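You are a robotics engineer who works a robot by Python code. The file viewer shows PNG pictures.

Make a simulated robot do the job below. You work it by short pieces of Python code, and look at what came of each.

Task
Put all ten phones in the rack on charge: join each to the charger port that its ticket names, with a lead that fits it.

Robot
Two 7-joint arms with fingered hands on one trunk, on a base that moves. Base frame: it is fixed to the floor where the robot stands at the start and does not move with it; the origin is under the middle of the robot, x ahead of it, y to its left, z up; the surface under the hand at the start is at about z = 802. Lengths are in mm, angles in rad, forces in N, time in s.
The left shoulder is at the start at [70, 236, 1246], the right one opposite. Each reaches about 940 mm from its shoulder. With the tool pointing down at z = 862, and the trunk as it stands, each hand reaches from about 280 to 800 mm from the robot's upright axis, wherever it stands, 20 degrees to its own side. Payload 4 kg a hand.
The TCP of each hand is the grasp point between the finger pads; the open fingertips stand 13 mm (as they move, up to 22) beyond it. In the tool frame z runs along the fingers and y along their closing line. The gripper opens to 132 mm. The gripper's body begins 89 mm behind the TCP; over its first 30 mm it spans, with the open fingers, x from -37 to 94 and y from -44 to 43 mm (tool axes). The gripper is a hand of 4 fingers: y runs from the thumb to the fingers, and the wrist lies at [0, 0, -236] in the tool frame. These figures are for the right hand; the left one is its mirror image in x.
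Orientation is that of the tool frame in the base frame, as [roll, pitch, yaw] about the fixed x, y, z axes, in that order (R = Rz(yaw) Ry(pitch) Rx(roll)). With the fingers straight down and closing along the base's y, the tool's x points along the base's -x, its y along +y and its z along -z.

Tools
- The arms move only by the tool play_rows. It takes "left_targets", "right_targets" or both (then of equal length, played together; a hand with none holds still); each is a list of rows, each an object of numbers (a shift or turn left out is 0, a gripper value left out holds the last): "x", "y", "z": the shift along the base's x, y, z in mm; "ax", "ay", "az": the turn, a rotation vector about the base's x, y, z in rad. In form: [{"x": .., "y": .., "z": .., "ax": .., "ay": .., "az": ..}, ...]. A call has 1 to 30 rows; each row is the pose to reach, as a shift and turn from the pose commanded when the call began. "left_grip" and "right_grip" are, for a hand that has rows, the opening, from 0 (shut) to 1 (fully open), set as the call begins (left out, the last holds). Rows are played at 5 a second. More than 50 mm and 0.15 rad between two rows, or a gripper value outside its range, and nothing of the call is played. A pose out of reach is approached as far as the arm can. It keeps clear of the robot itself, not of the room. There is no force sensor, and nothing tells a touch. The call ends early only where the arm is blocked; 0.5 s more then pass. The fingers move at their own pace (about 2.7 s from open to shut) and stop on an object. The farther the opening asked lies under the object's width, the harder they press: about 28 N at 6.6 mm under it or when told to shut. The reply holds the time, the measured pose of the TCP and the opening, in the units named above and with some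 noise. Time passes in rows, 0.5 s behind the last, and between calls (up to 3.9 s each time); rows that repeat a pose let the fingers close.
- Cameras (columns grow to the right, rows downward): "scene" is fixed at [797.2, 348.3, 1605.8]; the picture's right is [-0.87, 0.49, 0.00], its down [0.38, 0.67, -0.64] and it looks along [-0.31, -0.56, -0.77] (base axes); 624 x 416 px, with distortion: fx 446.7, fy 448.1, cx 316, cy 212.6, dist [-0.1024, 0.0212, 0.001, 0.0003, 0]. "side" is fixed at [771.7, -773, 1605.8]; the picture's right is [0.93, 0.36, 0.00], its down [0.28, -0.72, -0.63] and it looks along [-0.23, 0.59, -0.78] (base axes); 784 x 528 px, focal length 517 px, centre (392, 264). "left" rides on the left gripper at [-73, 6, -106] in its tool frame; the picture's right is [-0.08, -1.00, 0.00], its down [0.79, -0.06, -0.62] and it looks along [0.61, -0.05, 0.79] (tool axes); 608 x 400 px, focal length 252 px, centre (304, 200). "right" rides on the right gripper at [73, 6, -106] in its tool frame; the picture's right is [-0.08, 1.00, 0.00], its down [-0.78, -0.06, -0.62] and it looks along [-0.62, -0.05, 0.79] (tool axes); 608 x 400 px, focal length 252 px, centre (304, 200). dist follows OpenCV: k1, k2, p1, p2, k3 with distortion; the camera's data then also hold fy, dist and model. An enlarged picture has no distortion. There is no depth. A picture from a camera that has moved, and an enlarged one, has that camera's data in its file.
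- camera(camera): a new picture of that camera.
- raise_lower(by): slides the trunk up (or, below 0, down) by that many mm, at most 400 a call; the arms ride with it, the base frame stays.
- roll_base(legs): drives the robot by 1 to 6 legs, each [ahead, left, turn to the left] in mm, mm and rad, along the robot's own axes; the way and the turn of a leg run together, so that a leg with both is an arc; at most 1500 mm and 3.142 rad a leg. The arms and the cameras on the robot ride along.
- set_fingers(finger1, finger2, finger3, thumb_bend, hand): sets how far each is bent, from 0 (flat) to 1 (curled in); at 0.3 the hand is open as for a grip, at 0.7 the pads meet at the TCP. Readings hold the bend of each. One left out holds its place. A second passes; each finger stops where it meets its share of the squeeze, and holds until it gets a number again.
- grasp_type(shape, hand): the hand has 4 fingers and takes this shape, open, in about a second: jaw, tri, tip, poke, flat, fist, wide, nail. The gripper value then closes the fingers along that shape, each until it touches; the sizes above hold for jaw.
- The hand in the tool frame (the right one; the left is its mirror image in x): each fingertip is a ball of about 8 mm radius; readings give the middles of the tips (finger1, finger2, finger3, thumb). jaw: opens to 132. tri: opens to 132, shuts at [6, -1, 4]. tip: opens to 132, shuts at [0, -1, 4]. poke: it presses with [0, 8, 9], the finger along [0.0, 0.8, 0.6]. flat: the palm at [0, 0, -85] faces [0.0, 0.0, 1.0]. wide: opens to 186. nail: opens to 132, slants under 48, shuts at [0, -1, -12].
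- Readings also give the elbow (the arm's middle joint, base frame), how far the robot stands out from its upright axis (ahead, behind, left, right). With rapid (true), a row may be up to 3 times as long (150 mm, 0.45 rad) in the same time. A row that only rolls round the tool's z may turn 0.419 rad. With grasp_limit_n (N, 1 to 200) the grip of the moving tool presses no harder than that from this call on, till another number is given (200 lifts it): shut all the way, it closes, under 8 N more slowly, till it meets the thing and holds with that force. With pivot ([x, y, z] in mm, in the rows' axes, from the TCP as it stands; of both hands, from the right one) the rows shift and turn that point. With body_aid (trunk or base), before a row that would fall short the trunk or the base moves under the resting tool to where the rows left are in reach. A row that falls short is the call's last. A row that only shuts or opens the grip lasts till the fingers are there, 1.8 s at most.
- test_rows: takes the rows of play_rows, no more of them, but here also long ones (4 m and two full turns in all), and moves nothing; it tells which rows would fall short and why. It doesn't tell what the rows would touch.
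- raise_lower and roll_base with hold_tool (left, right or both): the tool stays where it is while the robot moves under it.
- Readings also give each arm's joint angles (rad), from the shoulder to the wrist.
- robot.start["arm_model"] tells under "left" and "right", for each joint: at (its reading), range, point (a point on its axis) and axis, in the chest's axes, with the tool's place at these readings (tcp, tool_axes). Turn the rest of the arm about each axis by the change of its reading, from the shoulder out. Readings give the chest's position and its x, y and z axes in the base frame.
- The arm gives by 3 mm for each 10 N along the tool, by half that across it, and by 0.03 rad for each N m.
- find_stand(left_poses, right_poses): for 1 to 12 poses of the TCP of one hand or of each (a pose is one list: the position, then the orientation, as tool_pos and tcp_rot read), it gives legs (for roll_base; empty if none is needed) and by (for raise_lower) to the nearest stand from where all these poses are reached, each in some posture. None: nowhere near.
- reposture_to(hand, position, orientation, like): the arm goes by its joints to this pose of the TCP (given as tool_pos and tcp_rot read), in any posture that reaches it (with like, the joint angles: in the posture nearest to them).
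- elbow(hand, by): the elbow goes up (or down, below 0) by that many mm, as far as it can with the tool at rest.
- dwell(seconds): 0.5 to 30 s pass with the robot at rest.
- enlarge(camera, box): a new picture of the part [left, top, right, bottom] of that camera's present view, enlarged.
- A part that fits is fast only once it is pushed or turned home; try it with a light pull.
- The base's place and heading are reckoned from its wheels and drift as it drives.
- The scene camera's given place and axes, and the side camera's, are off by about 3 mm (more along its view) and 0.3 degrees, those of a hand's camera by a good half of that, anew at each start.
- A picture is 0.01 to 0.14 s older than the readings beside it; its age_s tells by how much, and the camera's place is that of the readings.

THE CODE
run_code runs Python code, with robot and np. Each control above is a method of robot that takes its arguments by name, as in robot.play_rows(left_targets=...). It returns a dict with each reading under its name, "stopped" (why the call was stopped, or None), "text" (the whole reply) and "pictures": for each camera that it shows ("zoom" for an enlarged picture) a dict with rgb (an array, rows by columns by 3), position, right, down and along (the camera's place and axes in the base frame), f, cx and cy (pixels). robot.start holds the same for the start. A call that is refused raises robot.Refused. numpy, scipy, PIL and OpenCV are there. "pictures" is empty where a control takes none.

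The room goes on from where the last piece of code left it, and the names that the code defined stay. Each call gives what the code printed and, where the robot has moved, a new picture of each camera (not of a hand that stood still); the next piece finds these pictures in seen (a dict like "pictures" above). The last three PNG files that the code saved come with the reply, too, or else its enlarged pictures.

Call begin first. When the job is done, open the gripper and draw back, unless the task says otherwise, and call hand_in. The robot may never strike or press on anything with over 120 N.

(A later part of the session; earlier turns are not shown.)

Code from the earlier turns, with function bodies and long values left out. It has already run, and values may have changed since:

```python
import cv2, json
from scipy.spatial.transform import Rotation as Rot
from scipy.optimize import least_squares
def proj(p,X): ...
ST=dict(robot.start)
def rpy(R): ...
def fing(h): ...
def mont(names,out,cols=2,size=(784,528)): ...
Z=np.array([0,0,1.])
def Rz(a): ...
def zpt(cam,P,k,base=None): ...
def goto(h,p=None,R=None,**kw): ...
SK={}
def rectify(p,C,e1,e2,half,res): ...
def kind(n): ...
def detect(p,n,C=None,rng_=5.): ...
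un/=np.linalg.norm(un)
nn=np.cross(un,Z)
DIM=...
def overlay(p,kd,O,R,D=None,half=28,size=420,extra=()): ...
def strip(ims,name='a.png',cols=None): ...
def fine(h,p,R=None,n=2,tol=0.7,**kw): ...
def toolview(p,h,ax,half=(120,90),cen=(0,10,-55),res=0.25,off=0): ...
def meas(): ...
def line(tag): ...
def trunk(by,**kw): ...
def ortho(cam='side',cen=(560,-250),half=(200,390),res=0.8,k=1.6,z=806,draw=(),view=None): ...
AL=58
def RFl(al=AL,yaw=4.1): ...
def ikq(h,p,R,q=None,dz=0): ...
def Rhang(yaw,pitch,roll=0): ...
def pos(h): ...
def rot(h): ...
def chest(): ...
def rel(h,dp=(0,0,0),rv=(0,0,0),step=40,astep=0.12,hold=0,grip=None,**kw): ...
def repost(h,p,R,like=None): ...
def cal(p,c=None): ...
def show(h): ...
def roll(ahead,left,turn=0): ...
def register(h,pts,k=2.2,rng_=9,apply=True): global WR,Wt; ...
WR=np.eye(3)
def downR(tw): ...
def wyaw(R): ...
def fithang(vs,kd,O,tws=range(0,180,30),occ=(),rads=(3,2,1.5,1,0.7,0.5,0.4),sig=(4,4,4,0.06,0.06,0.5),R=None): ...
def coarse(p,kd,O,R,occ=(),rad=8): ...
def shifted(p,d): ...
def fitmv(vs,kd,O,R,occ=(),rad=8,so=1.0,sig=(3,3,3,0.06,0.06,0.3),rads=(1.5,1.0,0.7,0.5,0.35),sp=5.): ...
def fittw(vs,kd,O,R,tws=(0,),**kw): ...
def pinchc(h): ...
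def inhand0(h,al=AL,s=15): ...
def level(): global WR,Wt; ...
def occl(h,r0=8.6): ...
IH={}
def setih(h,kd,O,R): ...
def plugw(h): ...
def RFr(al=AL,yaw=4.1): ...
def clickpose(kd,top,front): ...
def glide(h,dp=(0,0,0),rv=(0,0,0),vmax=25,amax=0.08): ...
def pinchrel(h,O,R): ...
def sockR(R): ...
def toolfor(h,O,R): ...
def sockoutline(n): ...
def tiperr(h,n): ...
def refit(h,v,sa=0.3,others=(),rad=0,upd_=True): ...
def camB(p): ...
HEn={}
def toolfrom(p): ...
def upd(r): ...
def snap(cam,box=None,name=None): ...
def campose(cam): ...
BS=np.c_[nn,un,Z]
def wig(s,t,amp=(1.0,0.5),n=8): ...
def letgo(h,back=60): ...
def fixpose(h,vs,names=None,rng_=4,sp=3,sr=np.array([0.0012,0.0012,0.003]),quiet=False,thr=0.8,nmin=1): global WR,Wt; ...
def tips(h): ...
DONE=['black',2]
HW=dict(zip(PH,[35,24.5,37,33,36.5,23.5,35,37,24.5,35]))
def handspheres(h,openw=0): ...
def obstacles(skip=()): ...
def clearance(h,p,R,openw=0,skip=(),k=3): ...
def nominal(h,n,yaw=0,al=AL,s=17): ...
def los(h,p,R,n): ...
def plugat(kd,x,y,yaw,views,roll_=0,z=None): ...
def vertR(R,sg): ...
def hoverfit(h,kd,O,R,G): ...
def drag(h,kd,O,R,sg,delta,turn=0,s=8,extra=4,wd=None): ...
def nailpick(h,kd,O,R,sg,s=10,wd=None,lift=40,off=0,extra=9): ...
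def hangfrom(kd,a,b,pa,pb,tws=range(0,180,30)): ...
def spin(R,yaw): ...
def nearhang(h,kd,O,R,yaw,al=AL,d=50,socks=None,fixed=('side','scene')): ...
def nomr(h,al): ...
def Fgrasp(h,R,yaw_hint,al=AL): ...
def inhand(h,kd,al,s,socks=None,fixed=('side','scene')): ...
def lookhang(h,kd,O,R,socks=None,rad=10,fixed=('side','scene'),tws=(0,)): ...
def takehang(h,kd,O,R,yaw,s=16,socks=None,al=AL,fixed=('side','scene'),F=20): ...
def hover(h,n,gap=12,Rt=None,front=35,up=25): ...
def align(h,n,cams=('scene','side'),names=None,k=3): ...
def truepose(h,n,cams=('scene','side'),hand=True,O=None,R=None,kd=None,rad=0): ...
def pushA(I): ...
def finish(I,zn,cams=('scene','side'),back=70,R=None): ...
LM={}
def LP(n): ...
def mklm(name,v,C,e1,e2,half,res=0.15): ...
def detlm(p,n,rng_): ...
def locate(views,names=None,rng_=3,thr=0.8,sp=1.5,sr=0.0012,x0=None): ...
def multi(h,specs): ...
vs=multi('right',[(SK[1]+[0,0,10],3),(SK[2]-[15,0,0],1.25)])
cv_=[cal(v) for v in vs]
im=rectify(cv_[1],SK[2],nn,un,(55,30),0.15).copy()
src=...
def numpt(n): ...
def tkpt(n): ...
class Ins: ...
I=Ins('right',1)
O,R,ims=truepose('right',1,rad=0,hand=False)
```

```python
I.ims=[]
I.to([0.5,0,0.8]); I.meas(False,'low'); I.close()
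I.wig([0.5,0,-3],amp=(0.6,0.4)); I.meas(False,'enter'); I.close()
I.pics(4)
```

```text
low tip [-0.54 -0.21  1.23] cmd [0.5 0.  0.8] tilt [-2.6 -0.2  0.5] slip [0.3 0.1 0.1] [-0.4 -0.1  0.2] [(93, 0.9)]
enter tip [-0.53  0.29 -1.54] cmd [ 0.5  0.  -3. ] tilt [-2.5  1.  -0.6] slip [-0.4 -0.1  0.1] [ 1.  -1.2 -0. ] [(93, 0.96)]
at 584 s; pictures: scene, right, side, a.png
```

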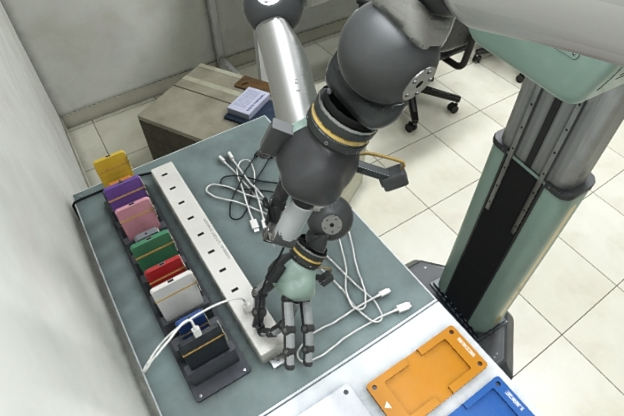

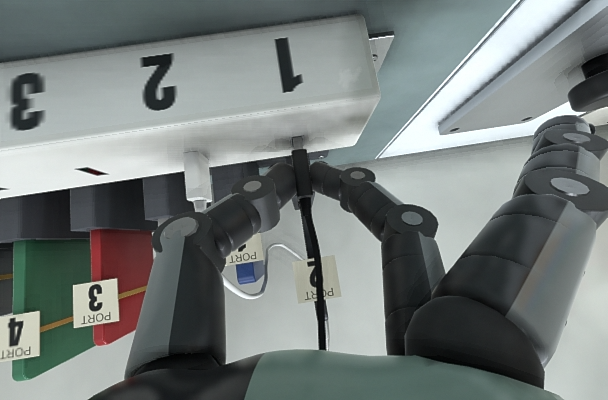

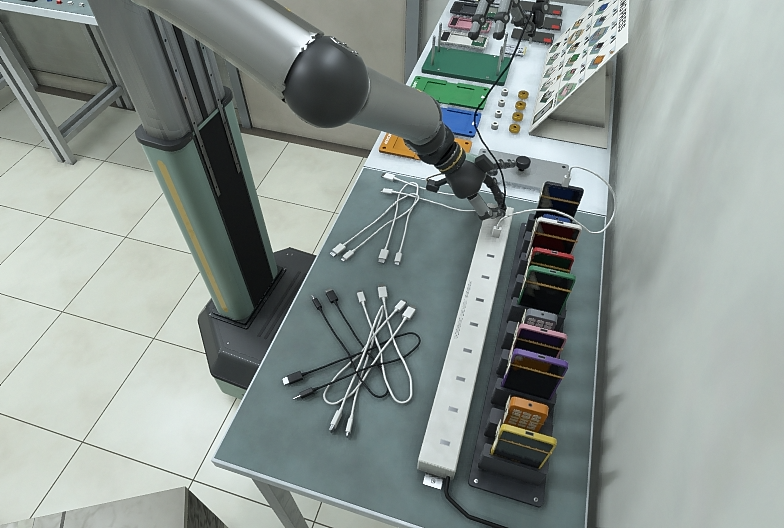

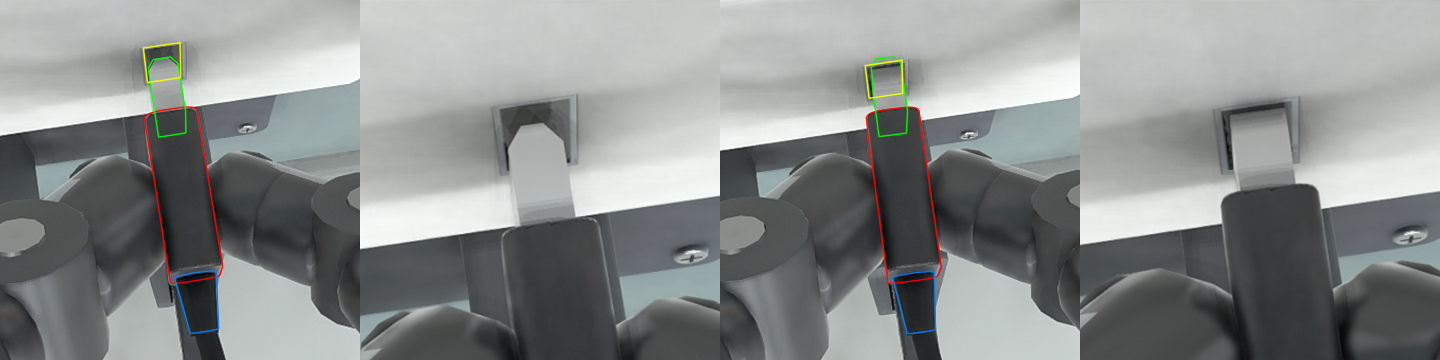

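```python
I.ims=[]
for z in(-7,-11,-15):
    I.wig([0.0,0,z],amp=(0.8,0.4)); e=I.meas(False,'push'); I.close()
    if e[2]>z*0.3: break
strip(I.ims[1::2]+I.ims[-2:-1])
```

```text
push tip [ 0.02 -0.03 -3.96] cmd [ 0.  0. -7.] tilt [-2.9  1.1 -0.4] slip [-0.2 -0.1  0. ] [-0.2 -0.   0.5] [(93, 0.85)]
push tip [ 0.38 -0.17 -5.8 ] cmd [  0.   0. -11.] tilt [-3.1  0.6 -0.2] slip [-0.3 -0.1 -0.1] [-0.3  0.5  0.5] [(89, 0.78)]
push tip [ 0.46 -0.05 -9.84] cmd [  0.   0. -15.] tilt [-3.3  0.4 -0.3] slip [-0. -0. -0.] [0.1 0.3 0.2] [(84, 0.69)]
at 590 s; pictures: scene, right, side, a.png
```

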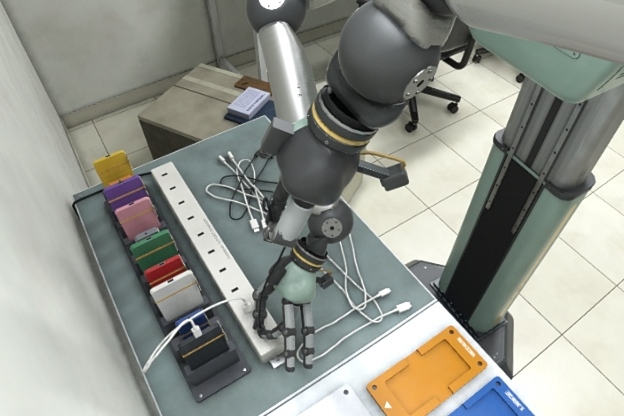

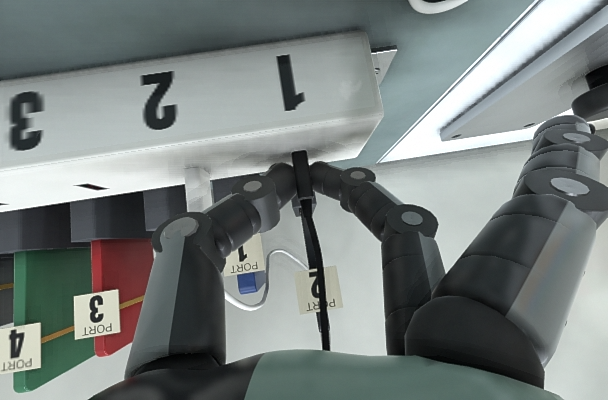

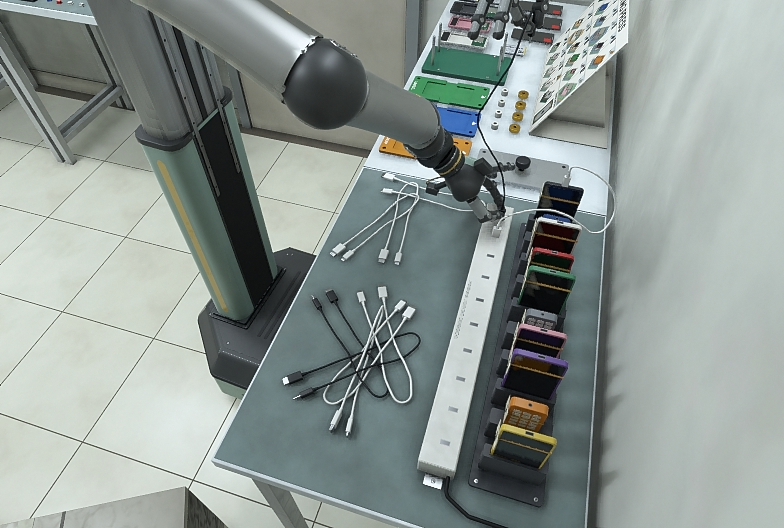

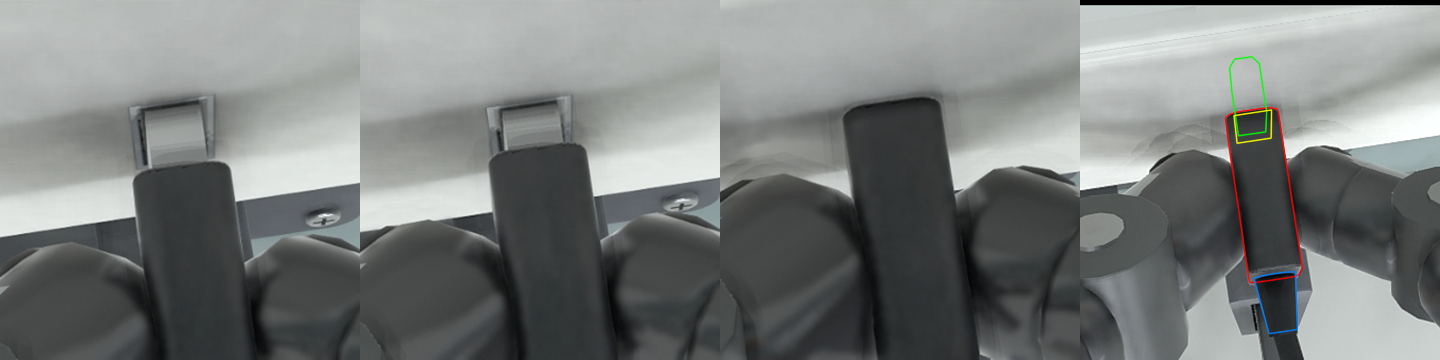

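```python
I.wig([-0.2,0,-17.5],amp=(0.5,0.3)); e=I.meas(False,'push')
O=finish(I,-10)
```

```text
push tip [  0.62  -0.03 -10.06] cmd [ -0.2   0.  -17.5] tilt [-3.7  0.3 -0.3] slip [-0.3 -0.1  0.1] [-0.   0.2  0.4] [(84, 0.67)]
light pull: hand rose 2.3
right fingers w 114.8 bend [0.01, 0.62, 0.0, 0.64] tips [[22.5, 103.1, -13.2], [-0.3, 21.0, 5.5], [-22.6, 104.0, -13.3], [0.3, -23.2, 4.3]] t 597.5
tip [-0.34  0.12 -9.61] front [-0.23 -0.33 -0.62] tilt [-0.7  2.9  2.2] [(121, 0.71), (88, 0.45), (112, 0.48)]
at 600 s; pictures: scene, right, side, a.png
```

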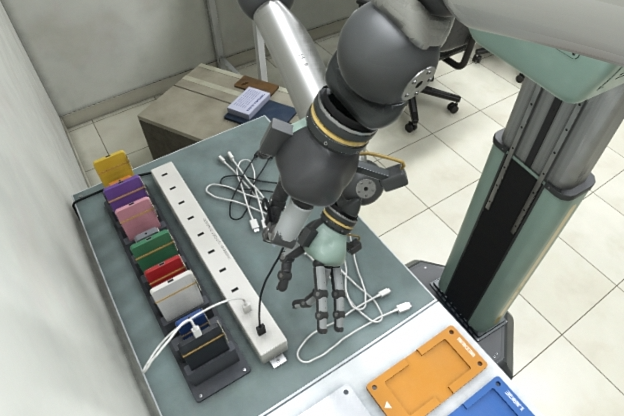

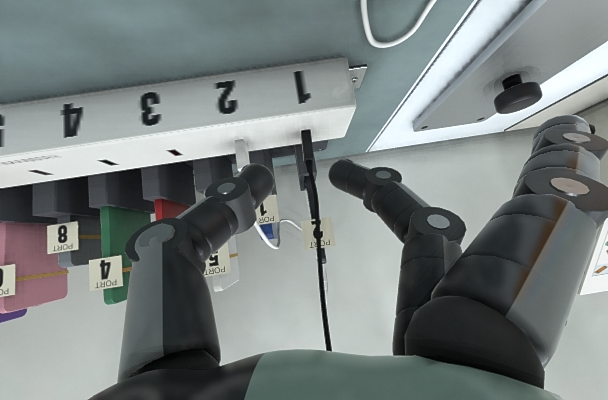

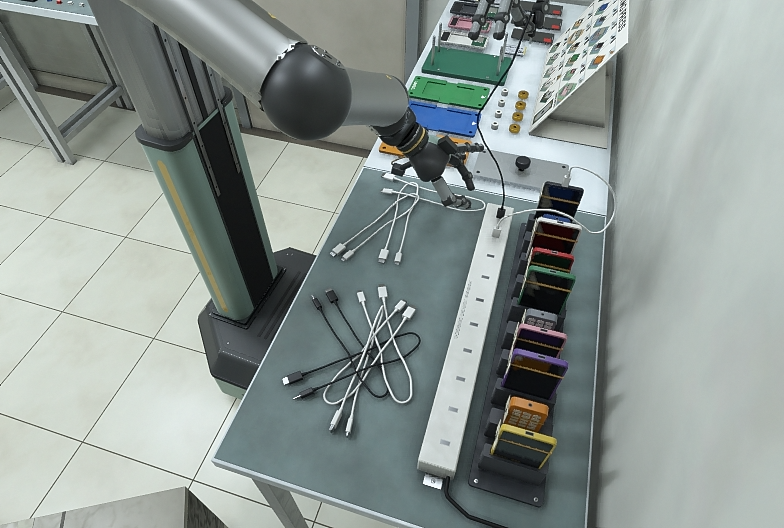

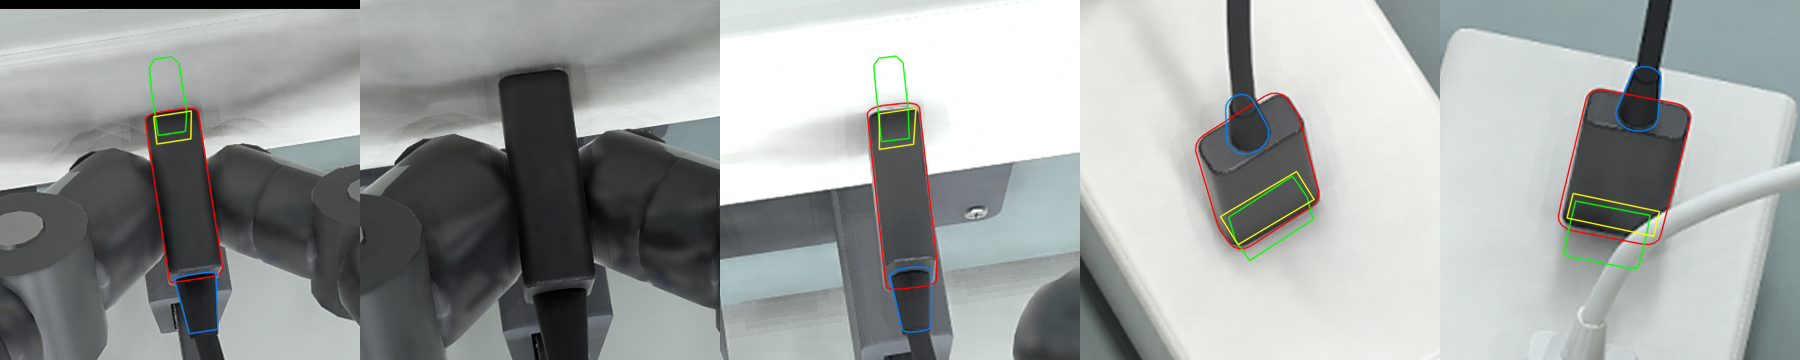

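```python
a=zpt('right',SK[1]+[0,0,8],7); b=zpt('right',SK[2]+[0,0,8],7); c=zpt('side',(SK[1]+SK[2])/2+[0,0,8],12); d=zpt('scene',(SK[1]+SK[2])/2+[0,0,8],8)
mont([a,b,c,d],'a.png',cols=2,size=(700,460))
```

```text
at 600 s; pictures: a.png
```

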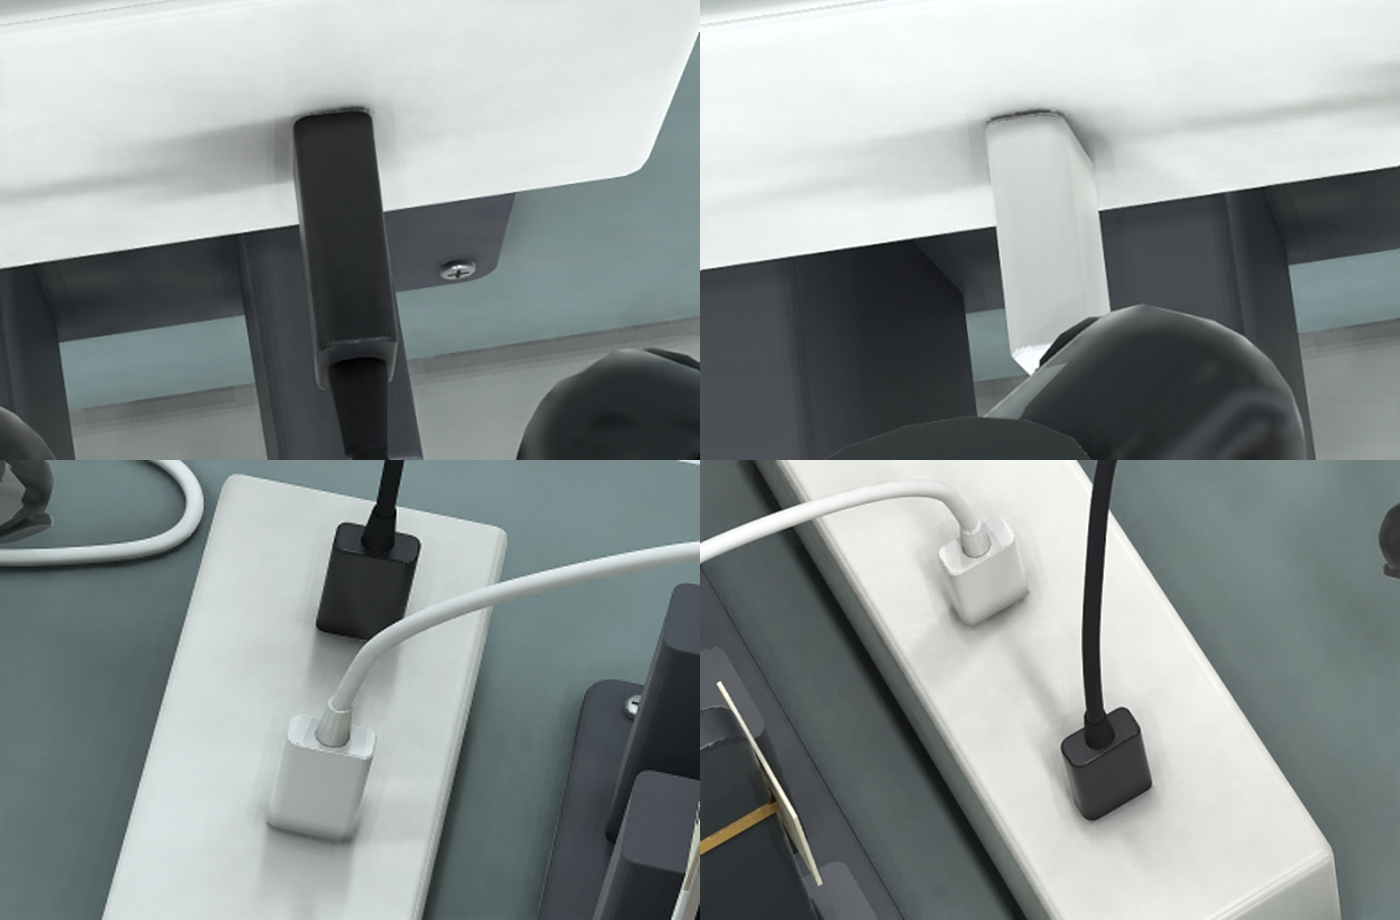

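```python
c=cal(zpt('side',SK['blue']+[0,0,10],6)); d=cal(zpt('scene',SK['blue']+[0,0,10],5))
mont([c,d],'a.png',cols=2,size=(784,528)); SSv=d['rgb'].shape[1]/784
show('left'); fing('left'); O,R=plugw('left'); print(O,R,wyaw(R))
for yw in(-45,-55,-65,-75):
    Rt=downR(wyaw(R)+(yw+30)); Rt=max([Rt,Rt*[1,-1,-1]],key=lambda M:M[:,1]@(Rz(yw+30)@R[:,1]))
    p,Rr=toolfor('left',SK['blue'],Rt); print(yw,Rr[:,2].round(2),clearance('left',p,Rr,k=4),los('left',p,Rr,'blue'),ikq('left',p,Rr))
```

```text
left pos [ 687.6   57.1 1214.9] z [ 0.38 -0.22 -0.9 ] x [ 0.78 -0.45  0.44] w 103.0 q [ 1.99  0.63 -1.8   1.96 -1.15 -0.02  0.83] elb [ 456.  384. 1518.] t 599.8
left fingers w 103.0 bend [0.0, 0.7, 0.07, 0.68] tips [[-23.7, 103.7, -13.4], [-0.3, 9.1, 4.9], [23.2, 97.8, -8.8], [-0.6, -10.8, 3.4]] t 599.8
[ 689.06   57.32 1192.79] [[ 0.01  0.86 -0.5 ]
 [ 0.09 -0.5  -0.86]
 [-1.   -0.03 -0.08]] -30.12121657134692
-45 [ 0.28 -0.38 -0.88] [(3.3, 'thumb', 'black_sr'), (5.2, 'thumb', 'black_plug'), (8.1, 'thumb', 'black'), (8.9, 'thumb', 'blue')] (8.2, 'black_tk') (array([ 1.2 ,  0.16, -1.45,  0.86, -0.9 , -0.14, -0.24]), np.float64(0.0), 0.56, array([ 507.,  235., 1283.]))
-55 [ 0.21 -0.43 -0.88] [(8.5, 'thumb', 'blue'), (10.3, 'f2', 'blue'), (10.9, 'thumb', 'black'), (11.0, 'thumb', 'black_sr')] (7.1, 'black') (array([ 1.24,  0.11, -1.49,  0.72, -0.93,  0.02, -0.43]), np.float64(0.0), 0.51, array([ 512.,  217., 1293.]))
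-65 [ 0.13 -0.46 -0.88] [(8.2, 'thumb', 'blue'), (10.2, 'f2', 'blue'), (14.8, 'thumb', 'black'), (19.3, 'thumb', 'black_sr')] (4.6, 'black') (array([ 1.29,  0.  , -1.64,  0.49, -0.94,  0.28, -0.59]), np.float64(0.0), 0.41, array([ 515.,  180., 1308.]))
-75 [ 0.05 -0.47 -0.88] [(8.1, 'thumb', 'blue'), (10.1, 'f2', 'blue'), (20.2, 'thumb', 'black'), (20.7, 'f2', 'blue_tk')] (3.2, 'black') (array([ 1.35, -0.11, -2.12,  0.35, -0.73,  0.73, -0.46]), np.float64(0.0), 0.29, array([ 512.,  145., 1314.]))
at 600 s; pictures: a.png
```

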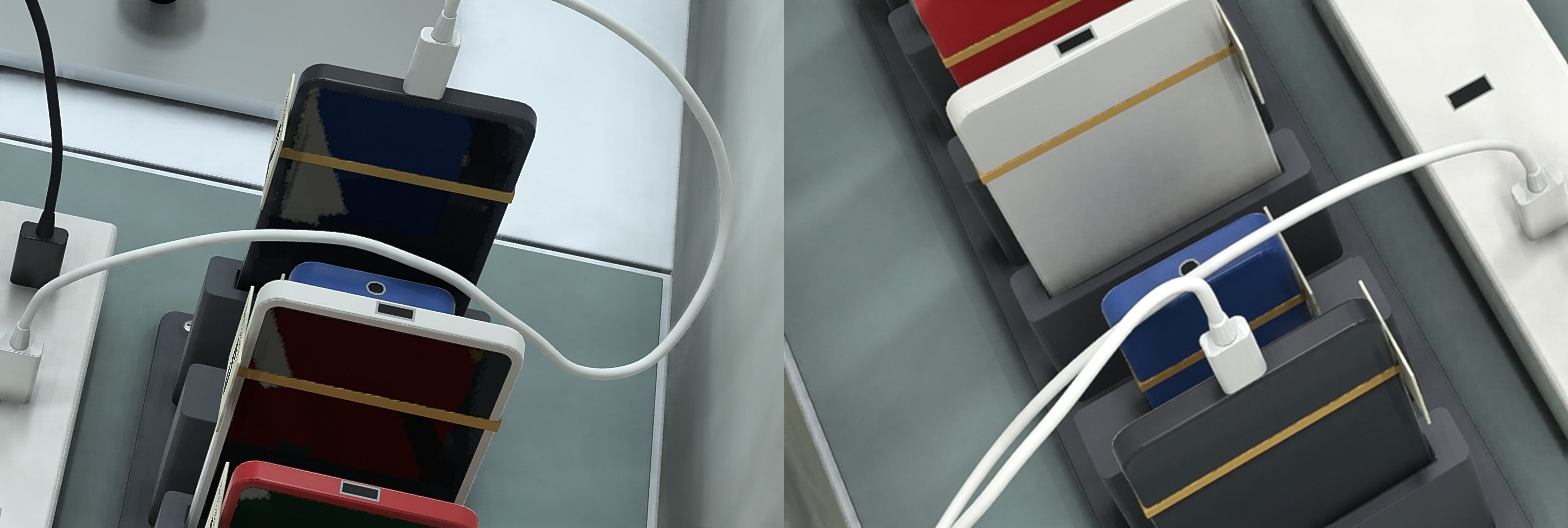

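```python
rel('right',(-30,-40,50),step=25)
r=goto('right',[590,-330,1030],RFr(AL,30),step=35); show('right')
O,R=plugw('left'); Rt=downR(-62); print(Rt[:,1]@R[:,1])
p,Rr=toolfor('left',SK['blue']+[0,0,13.8+75],Rt)
r=goto('left',(pos('left')+p)/2+[0,0,-20],Rr,step=20,astep=0.06)
r=goto('left',p,Rr,step=20,astep=0.06); show('left')
```

```text
right pos [ 590.5 -328.6 1028.9] z [ 0.45  0.27 -0.85] x [-0.73 -0.43 -0.53] w 116.0 q [ 1.64  1.42 -2.08  2.21 -0.63 -0.33  0.05] elb [ 265. -606. 1400.] t 603.7
0.8494864128487016
left pos [ 816.8  -46.5 1036.5] z [ 0.15 -0.45 -0.88] x [ 0.45 -0.77  0.46] w 103.0 q [ 1.58  0.18 -1.98  1.   -0.74  0.39 -0.06] elb [ 534.  240. 1399.] t 608.3
at 609 s; pictures: scene, right, left, side
```

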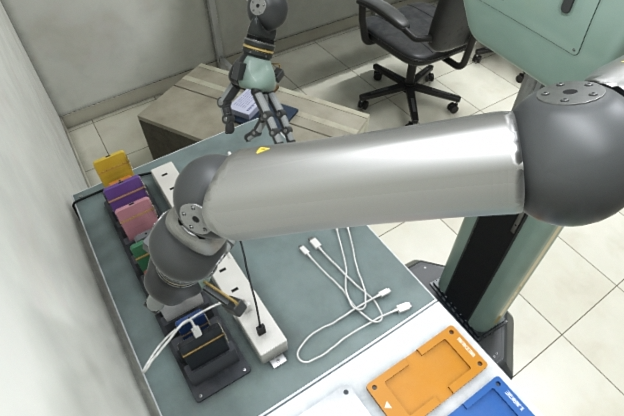

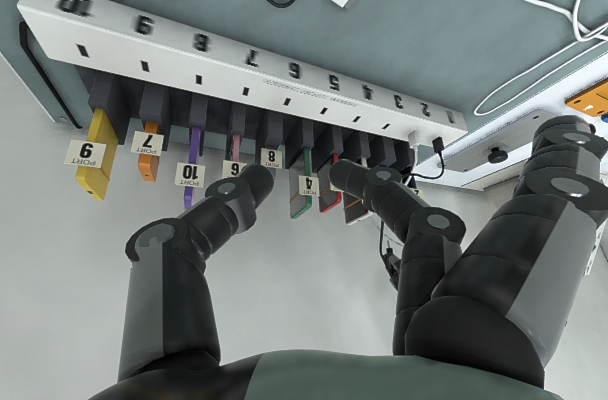

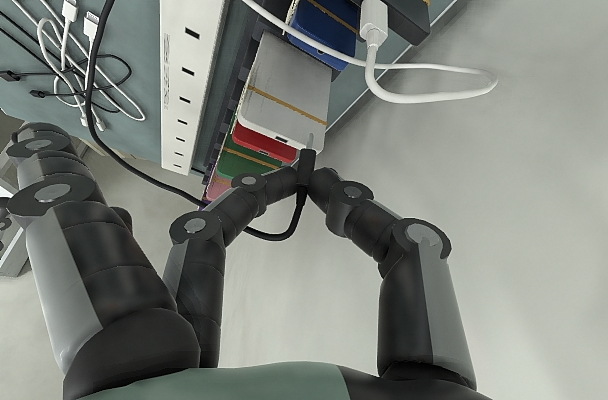

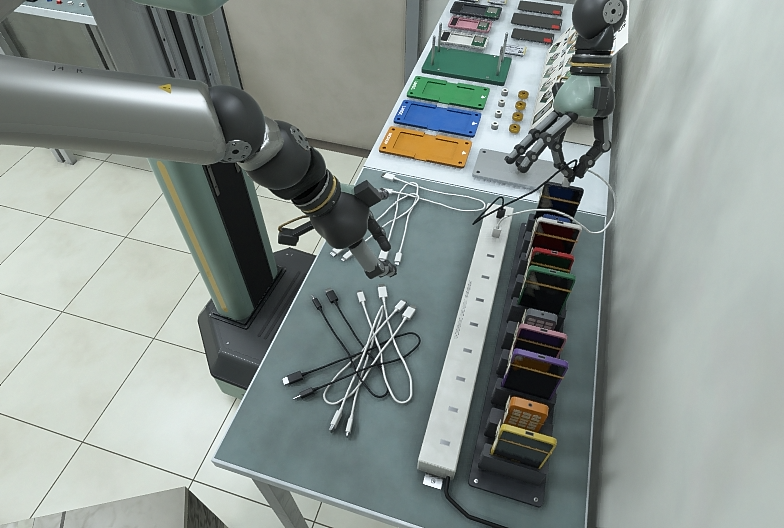

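```python
vs=multi('left',[(SK['white'],2.2),(SK[5],2.0),(SK['blue'],3)])
fixpose('left',vs,rng_=6)
O,R=plugw('left'); G=O-6*R[:,0]
v=[cal(zpt('left',G,3.6)),cal(zpt('side',G,9)),cal(zpt('right',G,9))]
O2,R2,ims=fittw(v[:2],'P',O,R,so=0.1,rad=2,sp=1.5,occ=occl('left'),sig=(1.5,1.5,1.5,0.06,0.06,0.05))
print(O2-O,R2[:,0]); strip(ims+[overlay(v[2],'P',O2,R2)])
```

```text
fixpose [0.21 1.11 0.45] [-0.8 -0.1  1.5] 0.08 ['white', 'red', 5, 6, 7, 8, 9, 10, 'white', 'red', 4, 5, 6, 7, 8, 9, 10] 
fit [ 817.4   -47.78 1014.8 ] axis [ 0.01  0.01 -1.  ] wyaw -61.2 [(76, 0.84), (66, 0.74)] offs [0.0]
[ 0.51 -0.46  0.27] [ 0.01  0.01 -1.  ]
at 609 s; pictures: a.png
```

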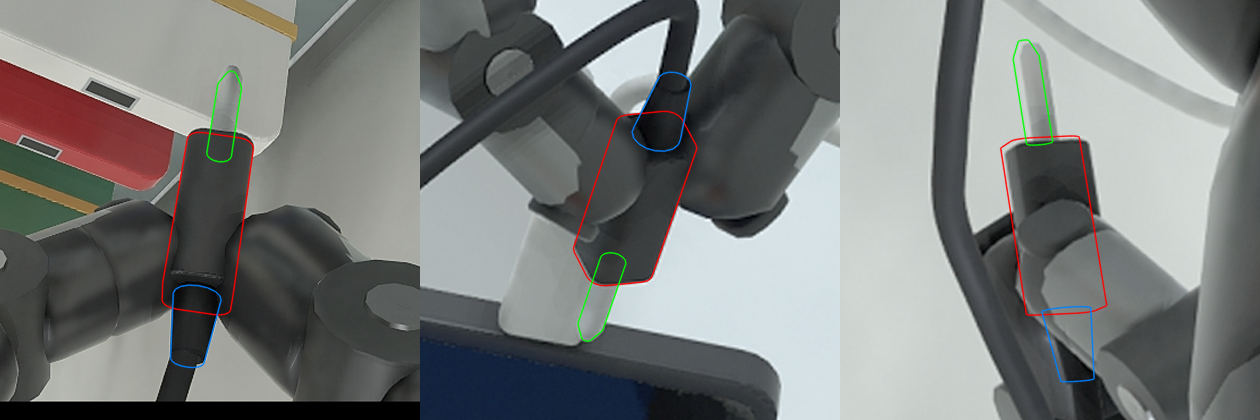

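```python
O2,R2,q,_=fitmv(v[:2],'P',O2-[0,0,0.5],R2,occ=occl('left'),rad=0,so=0.1,sig=(1.5,1.5,1.5,0.06,0.06,0.05),rads=(1.2,0.9,0.7,0.5,0.35)); print(O2,R2[:,0],q)
setih('left','P',O2,R2)
p,Rr=toolfor('left',SK['blue']+[0,0,13.8+12],Rt)
r=goto('left',p+[0,0,15],Rr,step=10); r=fine('left',p,Rr,step=6); show('left')
vs=multi('left',[(SK['blue']+[0,0,14],3.2),(SK['blue']-[18,0,5],1.35)])
s=zpt('side',SK['blue']+[0,0,18],9)
mont(vs+[s],'a.png',cols=3,size=(608,400))
```

```text
[ 817.39  -47.69 1014.68] [ 0.01  0.01 -1.  ] [(76, 0.86), (66, 0.79)]
left pos [816.2 -48.5 973.3] z [ 0.13 -0.46 -0.88] x [ 0.43 -0.77  0.47] w 103.0 q [ 1.46  0.11 -2.03  0.82 -0.66  0.44 -0.14] elb [ 526.  214. 1358.] t 612.3
at 612 s; pictures: scene, left, side, a.png
```

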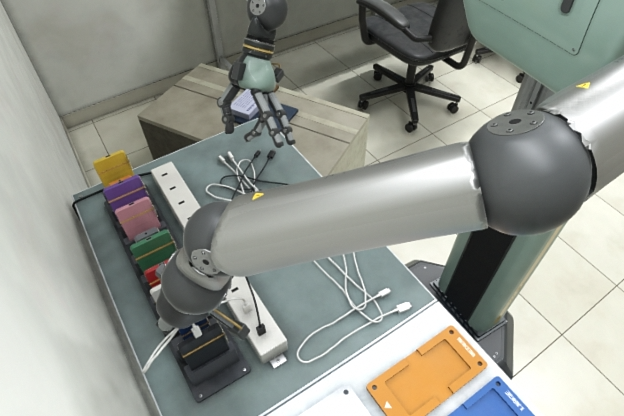

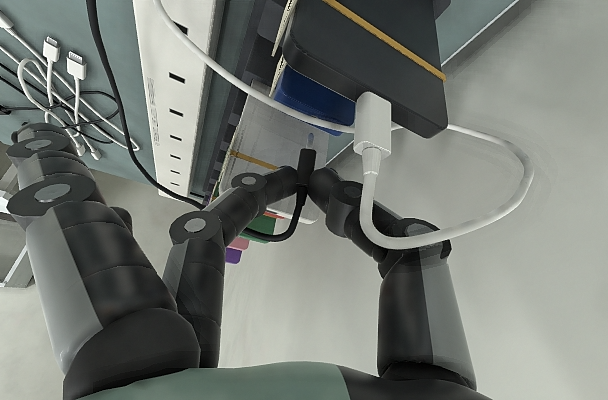

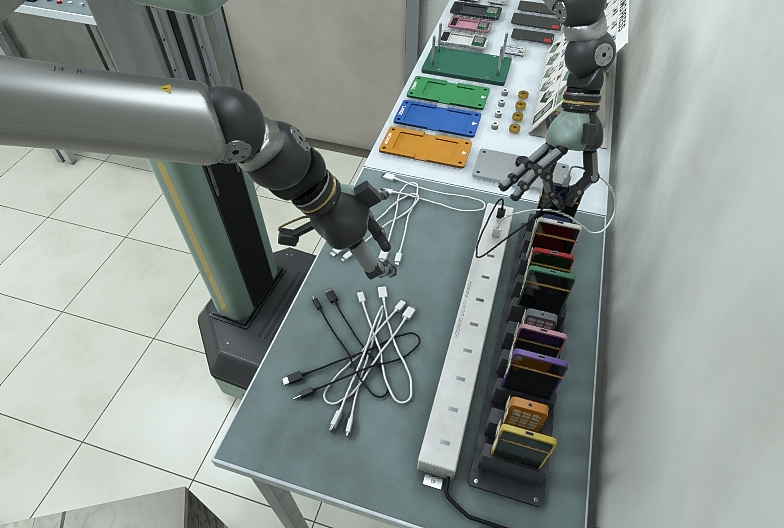

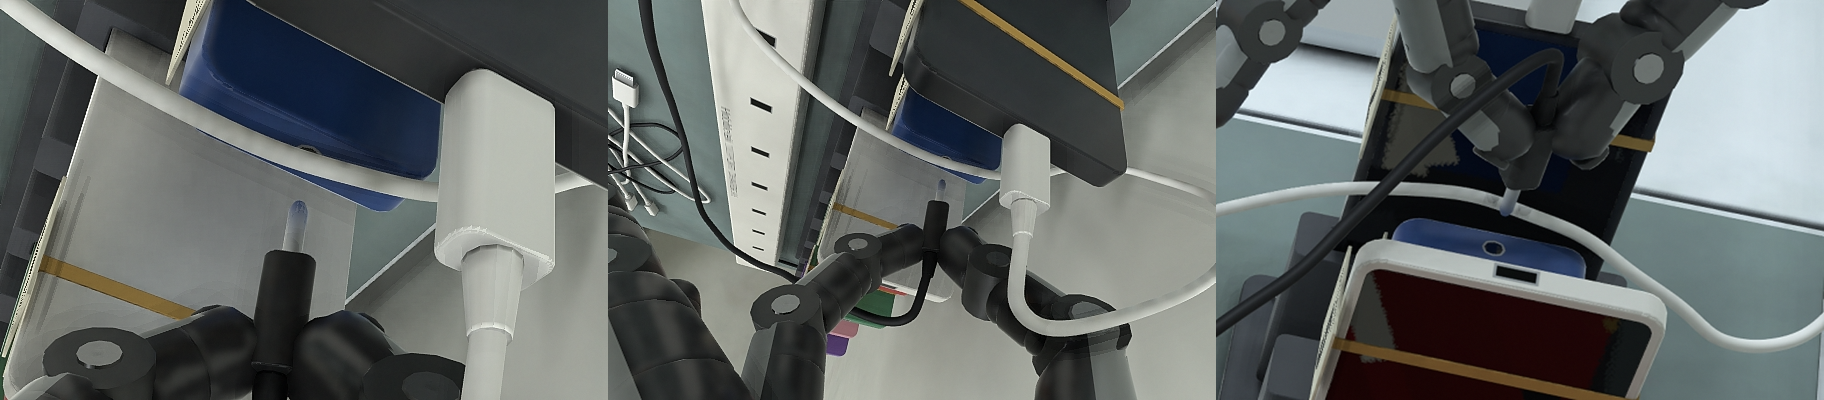

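```python
src='''
def _look(s):
    n=s.n; return multi(s.h,getattr(s,'specs',None) or [(SK[n]+[0,0,14],3.2),(SK[n]-[18,0,5],1.35)])
def _both(s,cams=('side',),free=True,tag='',k=12):
    h,n=s.h,s.n; vs=s.look(); fixpose(h,vs,names=s.names,quiet=True,rng_=4)
    O,R=plugw(h); G=O-4*R[:,0]; v=[cal(vs[0])]+[cal(zpt(c,G,k)) for c in cams]
    O2,R2,q,_=fitmv(v,s.kd,O,R,occ=occl(h),rad=0,so=0.1,sp=1.5,sig=(1.2,1.2,1.2,0.04,0.04,0.04),rads=(1.3,1.0,0.8,0.6,0.45,0.35))
    setih(h,s.kd,O2,R2); e=tiperr(h,n); s.e=e
    if free: s.b.append(e-s.cum)
    print(tag,'tip',e,'cmd',s.cum+np.mean(s.b[-5:],0),'tilt',np.degrees([R2[:,0]@nn,R2[:,0]@un,R2[:,1]@un*np.sign(R2[:,1]@nn)]).round(1),'slip',(R.T@(O2-O)).round(1),q)
    s.ims+=[overlay(x,s.kd,O2,R2,extra=[sockoutline(n)],size=360) for x in v]; return e
def _far(s,cam='side',k=22):
    im=zpt(cam,SK[s.n]+[0,0,4],k)['rgb']; H,W=im.shape[:2]; im=im[:,(W-H)//2:(W+H)//2]; s.ims.append(cv2.resize((255*(im/255.)**0.7).astype(np.uint8),(360,360)))
Ins.look=_look; Ins.both=_both; Ins.far=_far
'''
open('fit9.py','a').write(src); exec(src)
I=Ins('left','blue',names=[3,4,5,6,7]); I.specs=[(SK['blue']+[0,0,20],3.2),(SK[4],2.0)]
I.both(tag='start')
for z in(4,3.5): I.to([0,0,z]); I.both(tag='hover')
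I.far(); I.pics(5)
```

```text
start tip [-0.04 -0.65 12.89] cmd [-0.04 -0.65 12.89] tilt [ -0.3   0.1 -52.4] slip [-1.   0.8  0.1] [(60, 0.85), (63, 0.78)]
hover tip [-0.35  0.88  4.41] cmd [-0.18  0.44  4.2 ] tilt [ -0.1   0.3 -52.3] slip [ 0.1 -0.4 -0.1] [(73, 0.79), (62, 0.69)]
hover tip [-0.06 -0.14  2.75] cmd [-0.02 -0.05  3.25] tilt [ -0.1   0.3 -52.3] slip [ 1.1 -0.3 -0. ] [(76, 0.84), (62, 0.55)]
at 614 s; pictures: scene, left, side, a.png
```

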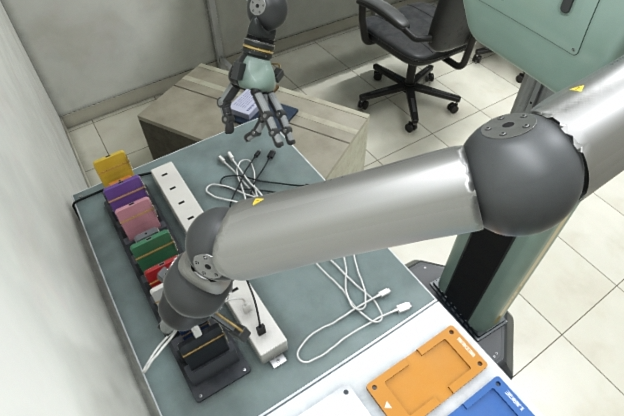

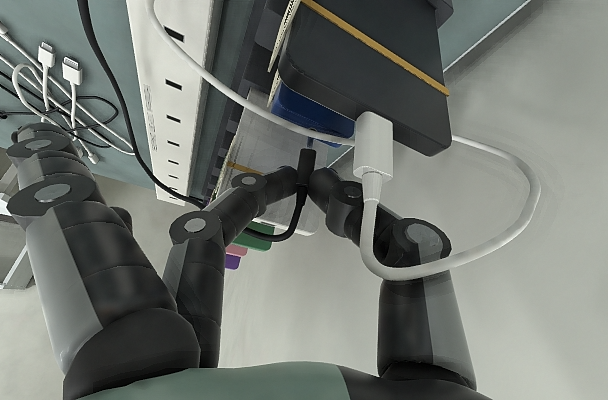

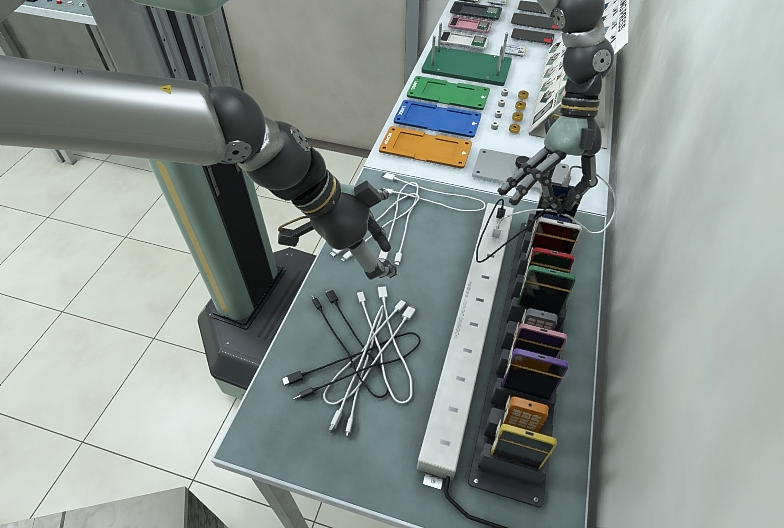

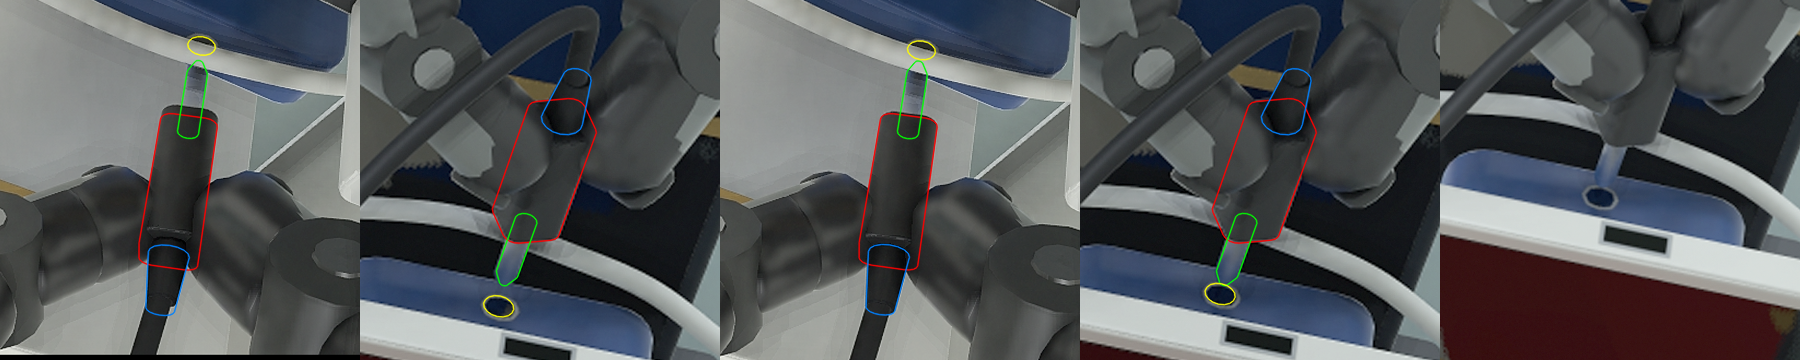

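```python
I.ims=[]
I.wig([0,0,-4],amp=(0.4,0.4)); I.both(free=False,tag='enter'); I.far(); I.close(); I.pics(4)
```

```text
enter tip [ 0.24 -0.81 -3.36] cmd [ 0.  0. -4.] tilt [  0.9  -1.2 -52.4] slip [-0.4  0.7 -0. ] [(74, 0.77), (61, 0.59)]
at 616 s; pictures: scene, left, side, a.png
```

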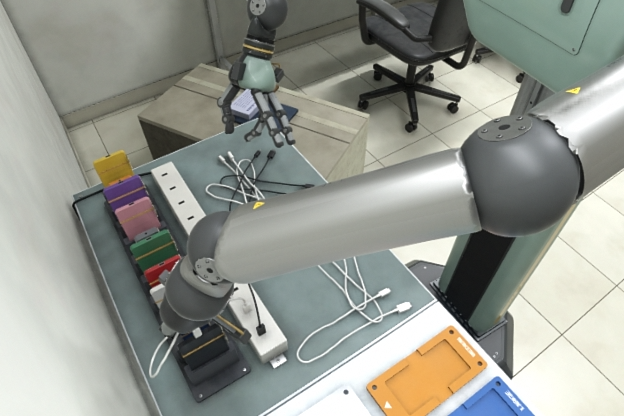

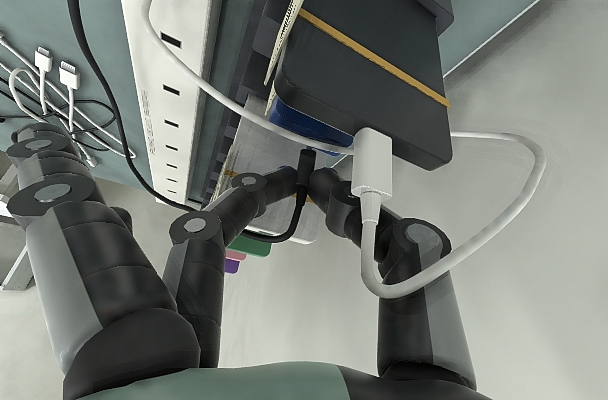

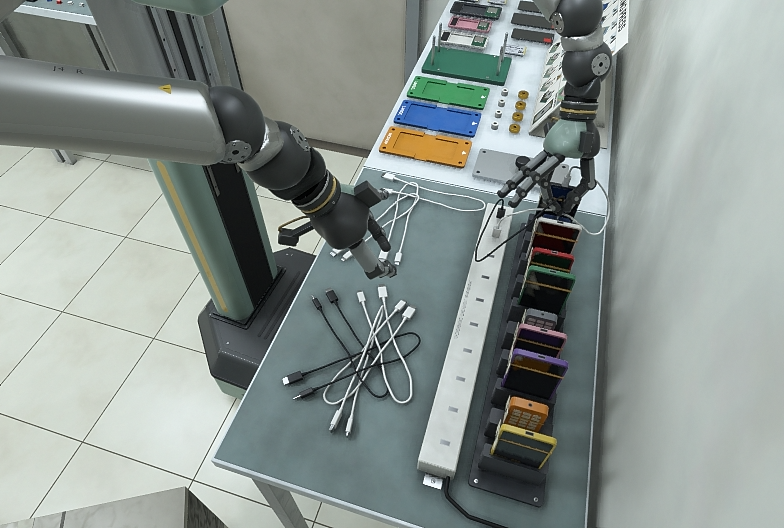

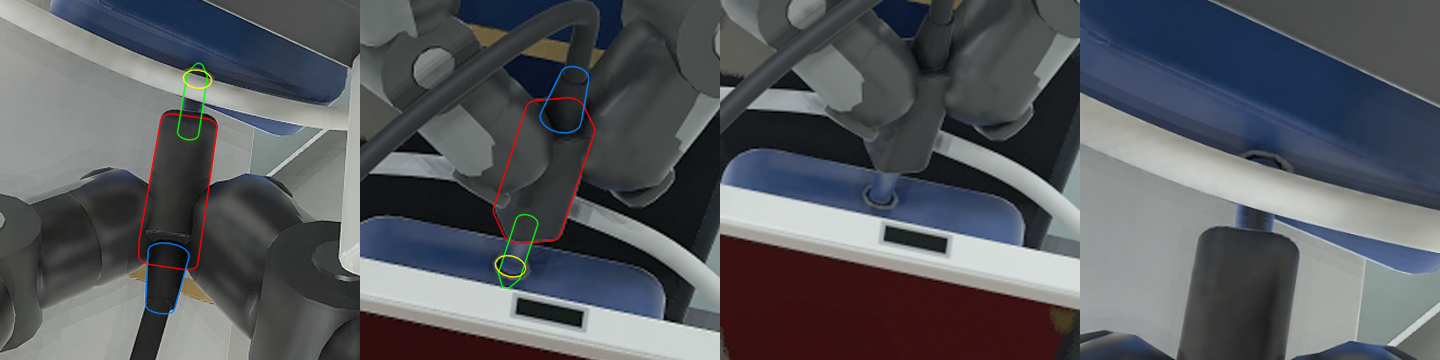

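```python
I.ims=[]; keep=[]
for z in(-9,-14,-18):
    I.wig([0,0.2,z],amp=(0.4,0.4)); e=I.both(free=False,tag='push'); I.far(); keep.append(I.ims[-1])
    if e[2]>z*0.5: break
I.close(); strip(keep+[I.ims[-4],I.ims[-1]])
```

```text
push tip [ 0.77 -1.91 -7.27] cmd [ 0.   0.2 -9. ] tilt [  1.   -2.6 -52.7] slip [-0.8  0.4  0.2] [(70, 0.67), (62, 0.68)]
push tip [ 0.7  -2.84 -9.1 ] cmd [  0.    0.2 -14. ] tilt [  0.2  -1.8 -52.5] slip [-1.1  0.1  0.2] [(71, 0.61), (58, 0.55)]
push tip [  0.78  -3.01 -12.98] cmd [  0.    0.2 -18. ] tilt [  1.   -3.1 -52.9] slip [ 0.4  0.7 -0. ] [(68, 0.59), (61, 0.51)]
at 623 s; pictures: scene, left, side, a.png
```

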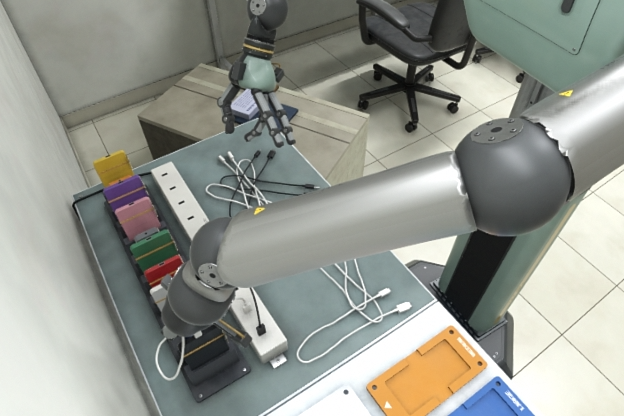

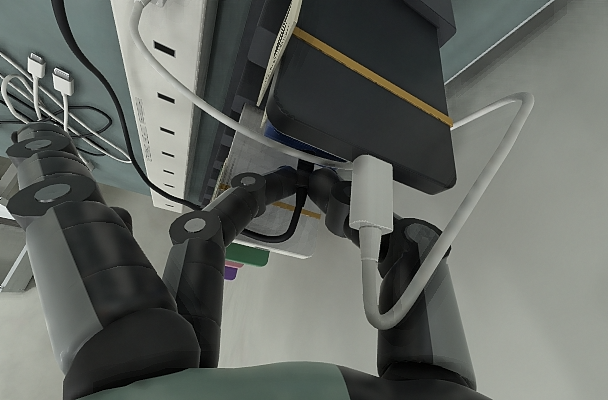

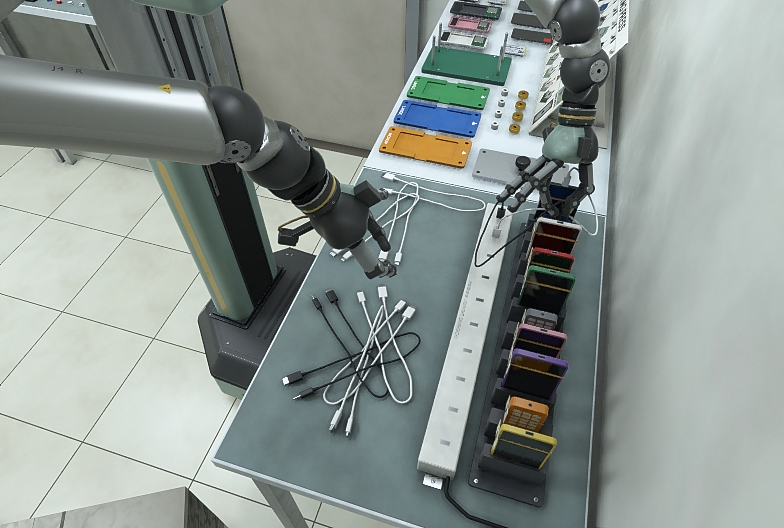

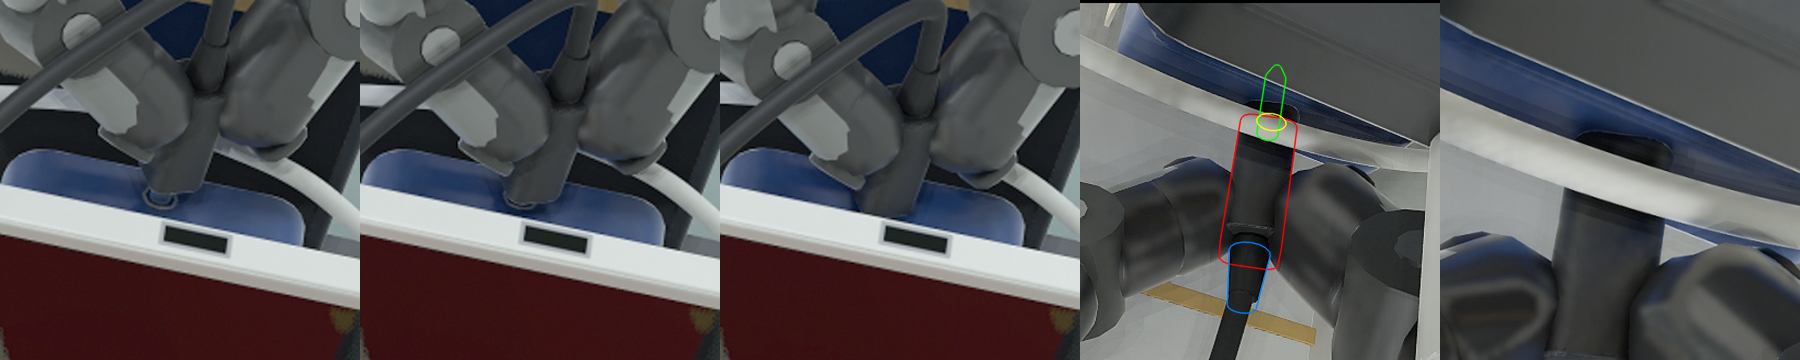

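```python
I.ims=[]; z0=pos('left')[2]
I.wig([0,0.3,-21],amp=(0.3,0.3)); I.far(); I.close(); z1=pos('left')[2]; print('further',z1-z0)
I.to([0,0,-11],step=1.5,hold=3); print('pull: hand rose',pos('left')[2]-z1); I.far(); I.close()
I.to([0,0,-17],step=2,hold=1); I.to([0,0,-14.5],step=2,hold=1)
upd(robot.set_fingers(finger2=0.64,thumb_bend=0.64,hand='left')); fing('left')
hz=rot('left')[:,2]*[1,1,0]; hz/=np.linalg.norm(hz)
rel('left',-hz*6+[0,0,14],step=5); rel('left',-hz*22+[0,0,50],step=10)
I.far(); I.close(); strip(I.ims,cols=3)
```

```text
further -0.17170468803192307
pull: hand rose 3.9498915781980486
left fingers w 112.5 bend [0.0, 0.64, 0.0, 0.63] tips [[-23.7, 103.7, -13.4], [0.0, 17.8, 5.4], [23.1, 103.9, -12.7], [0.7, -20.8, 2.7]] t 629.7
at 632 s; pictures: scene, left, side, a.png
```

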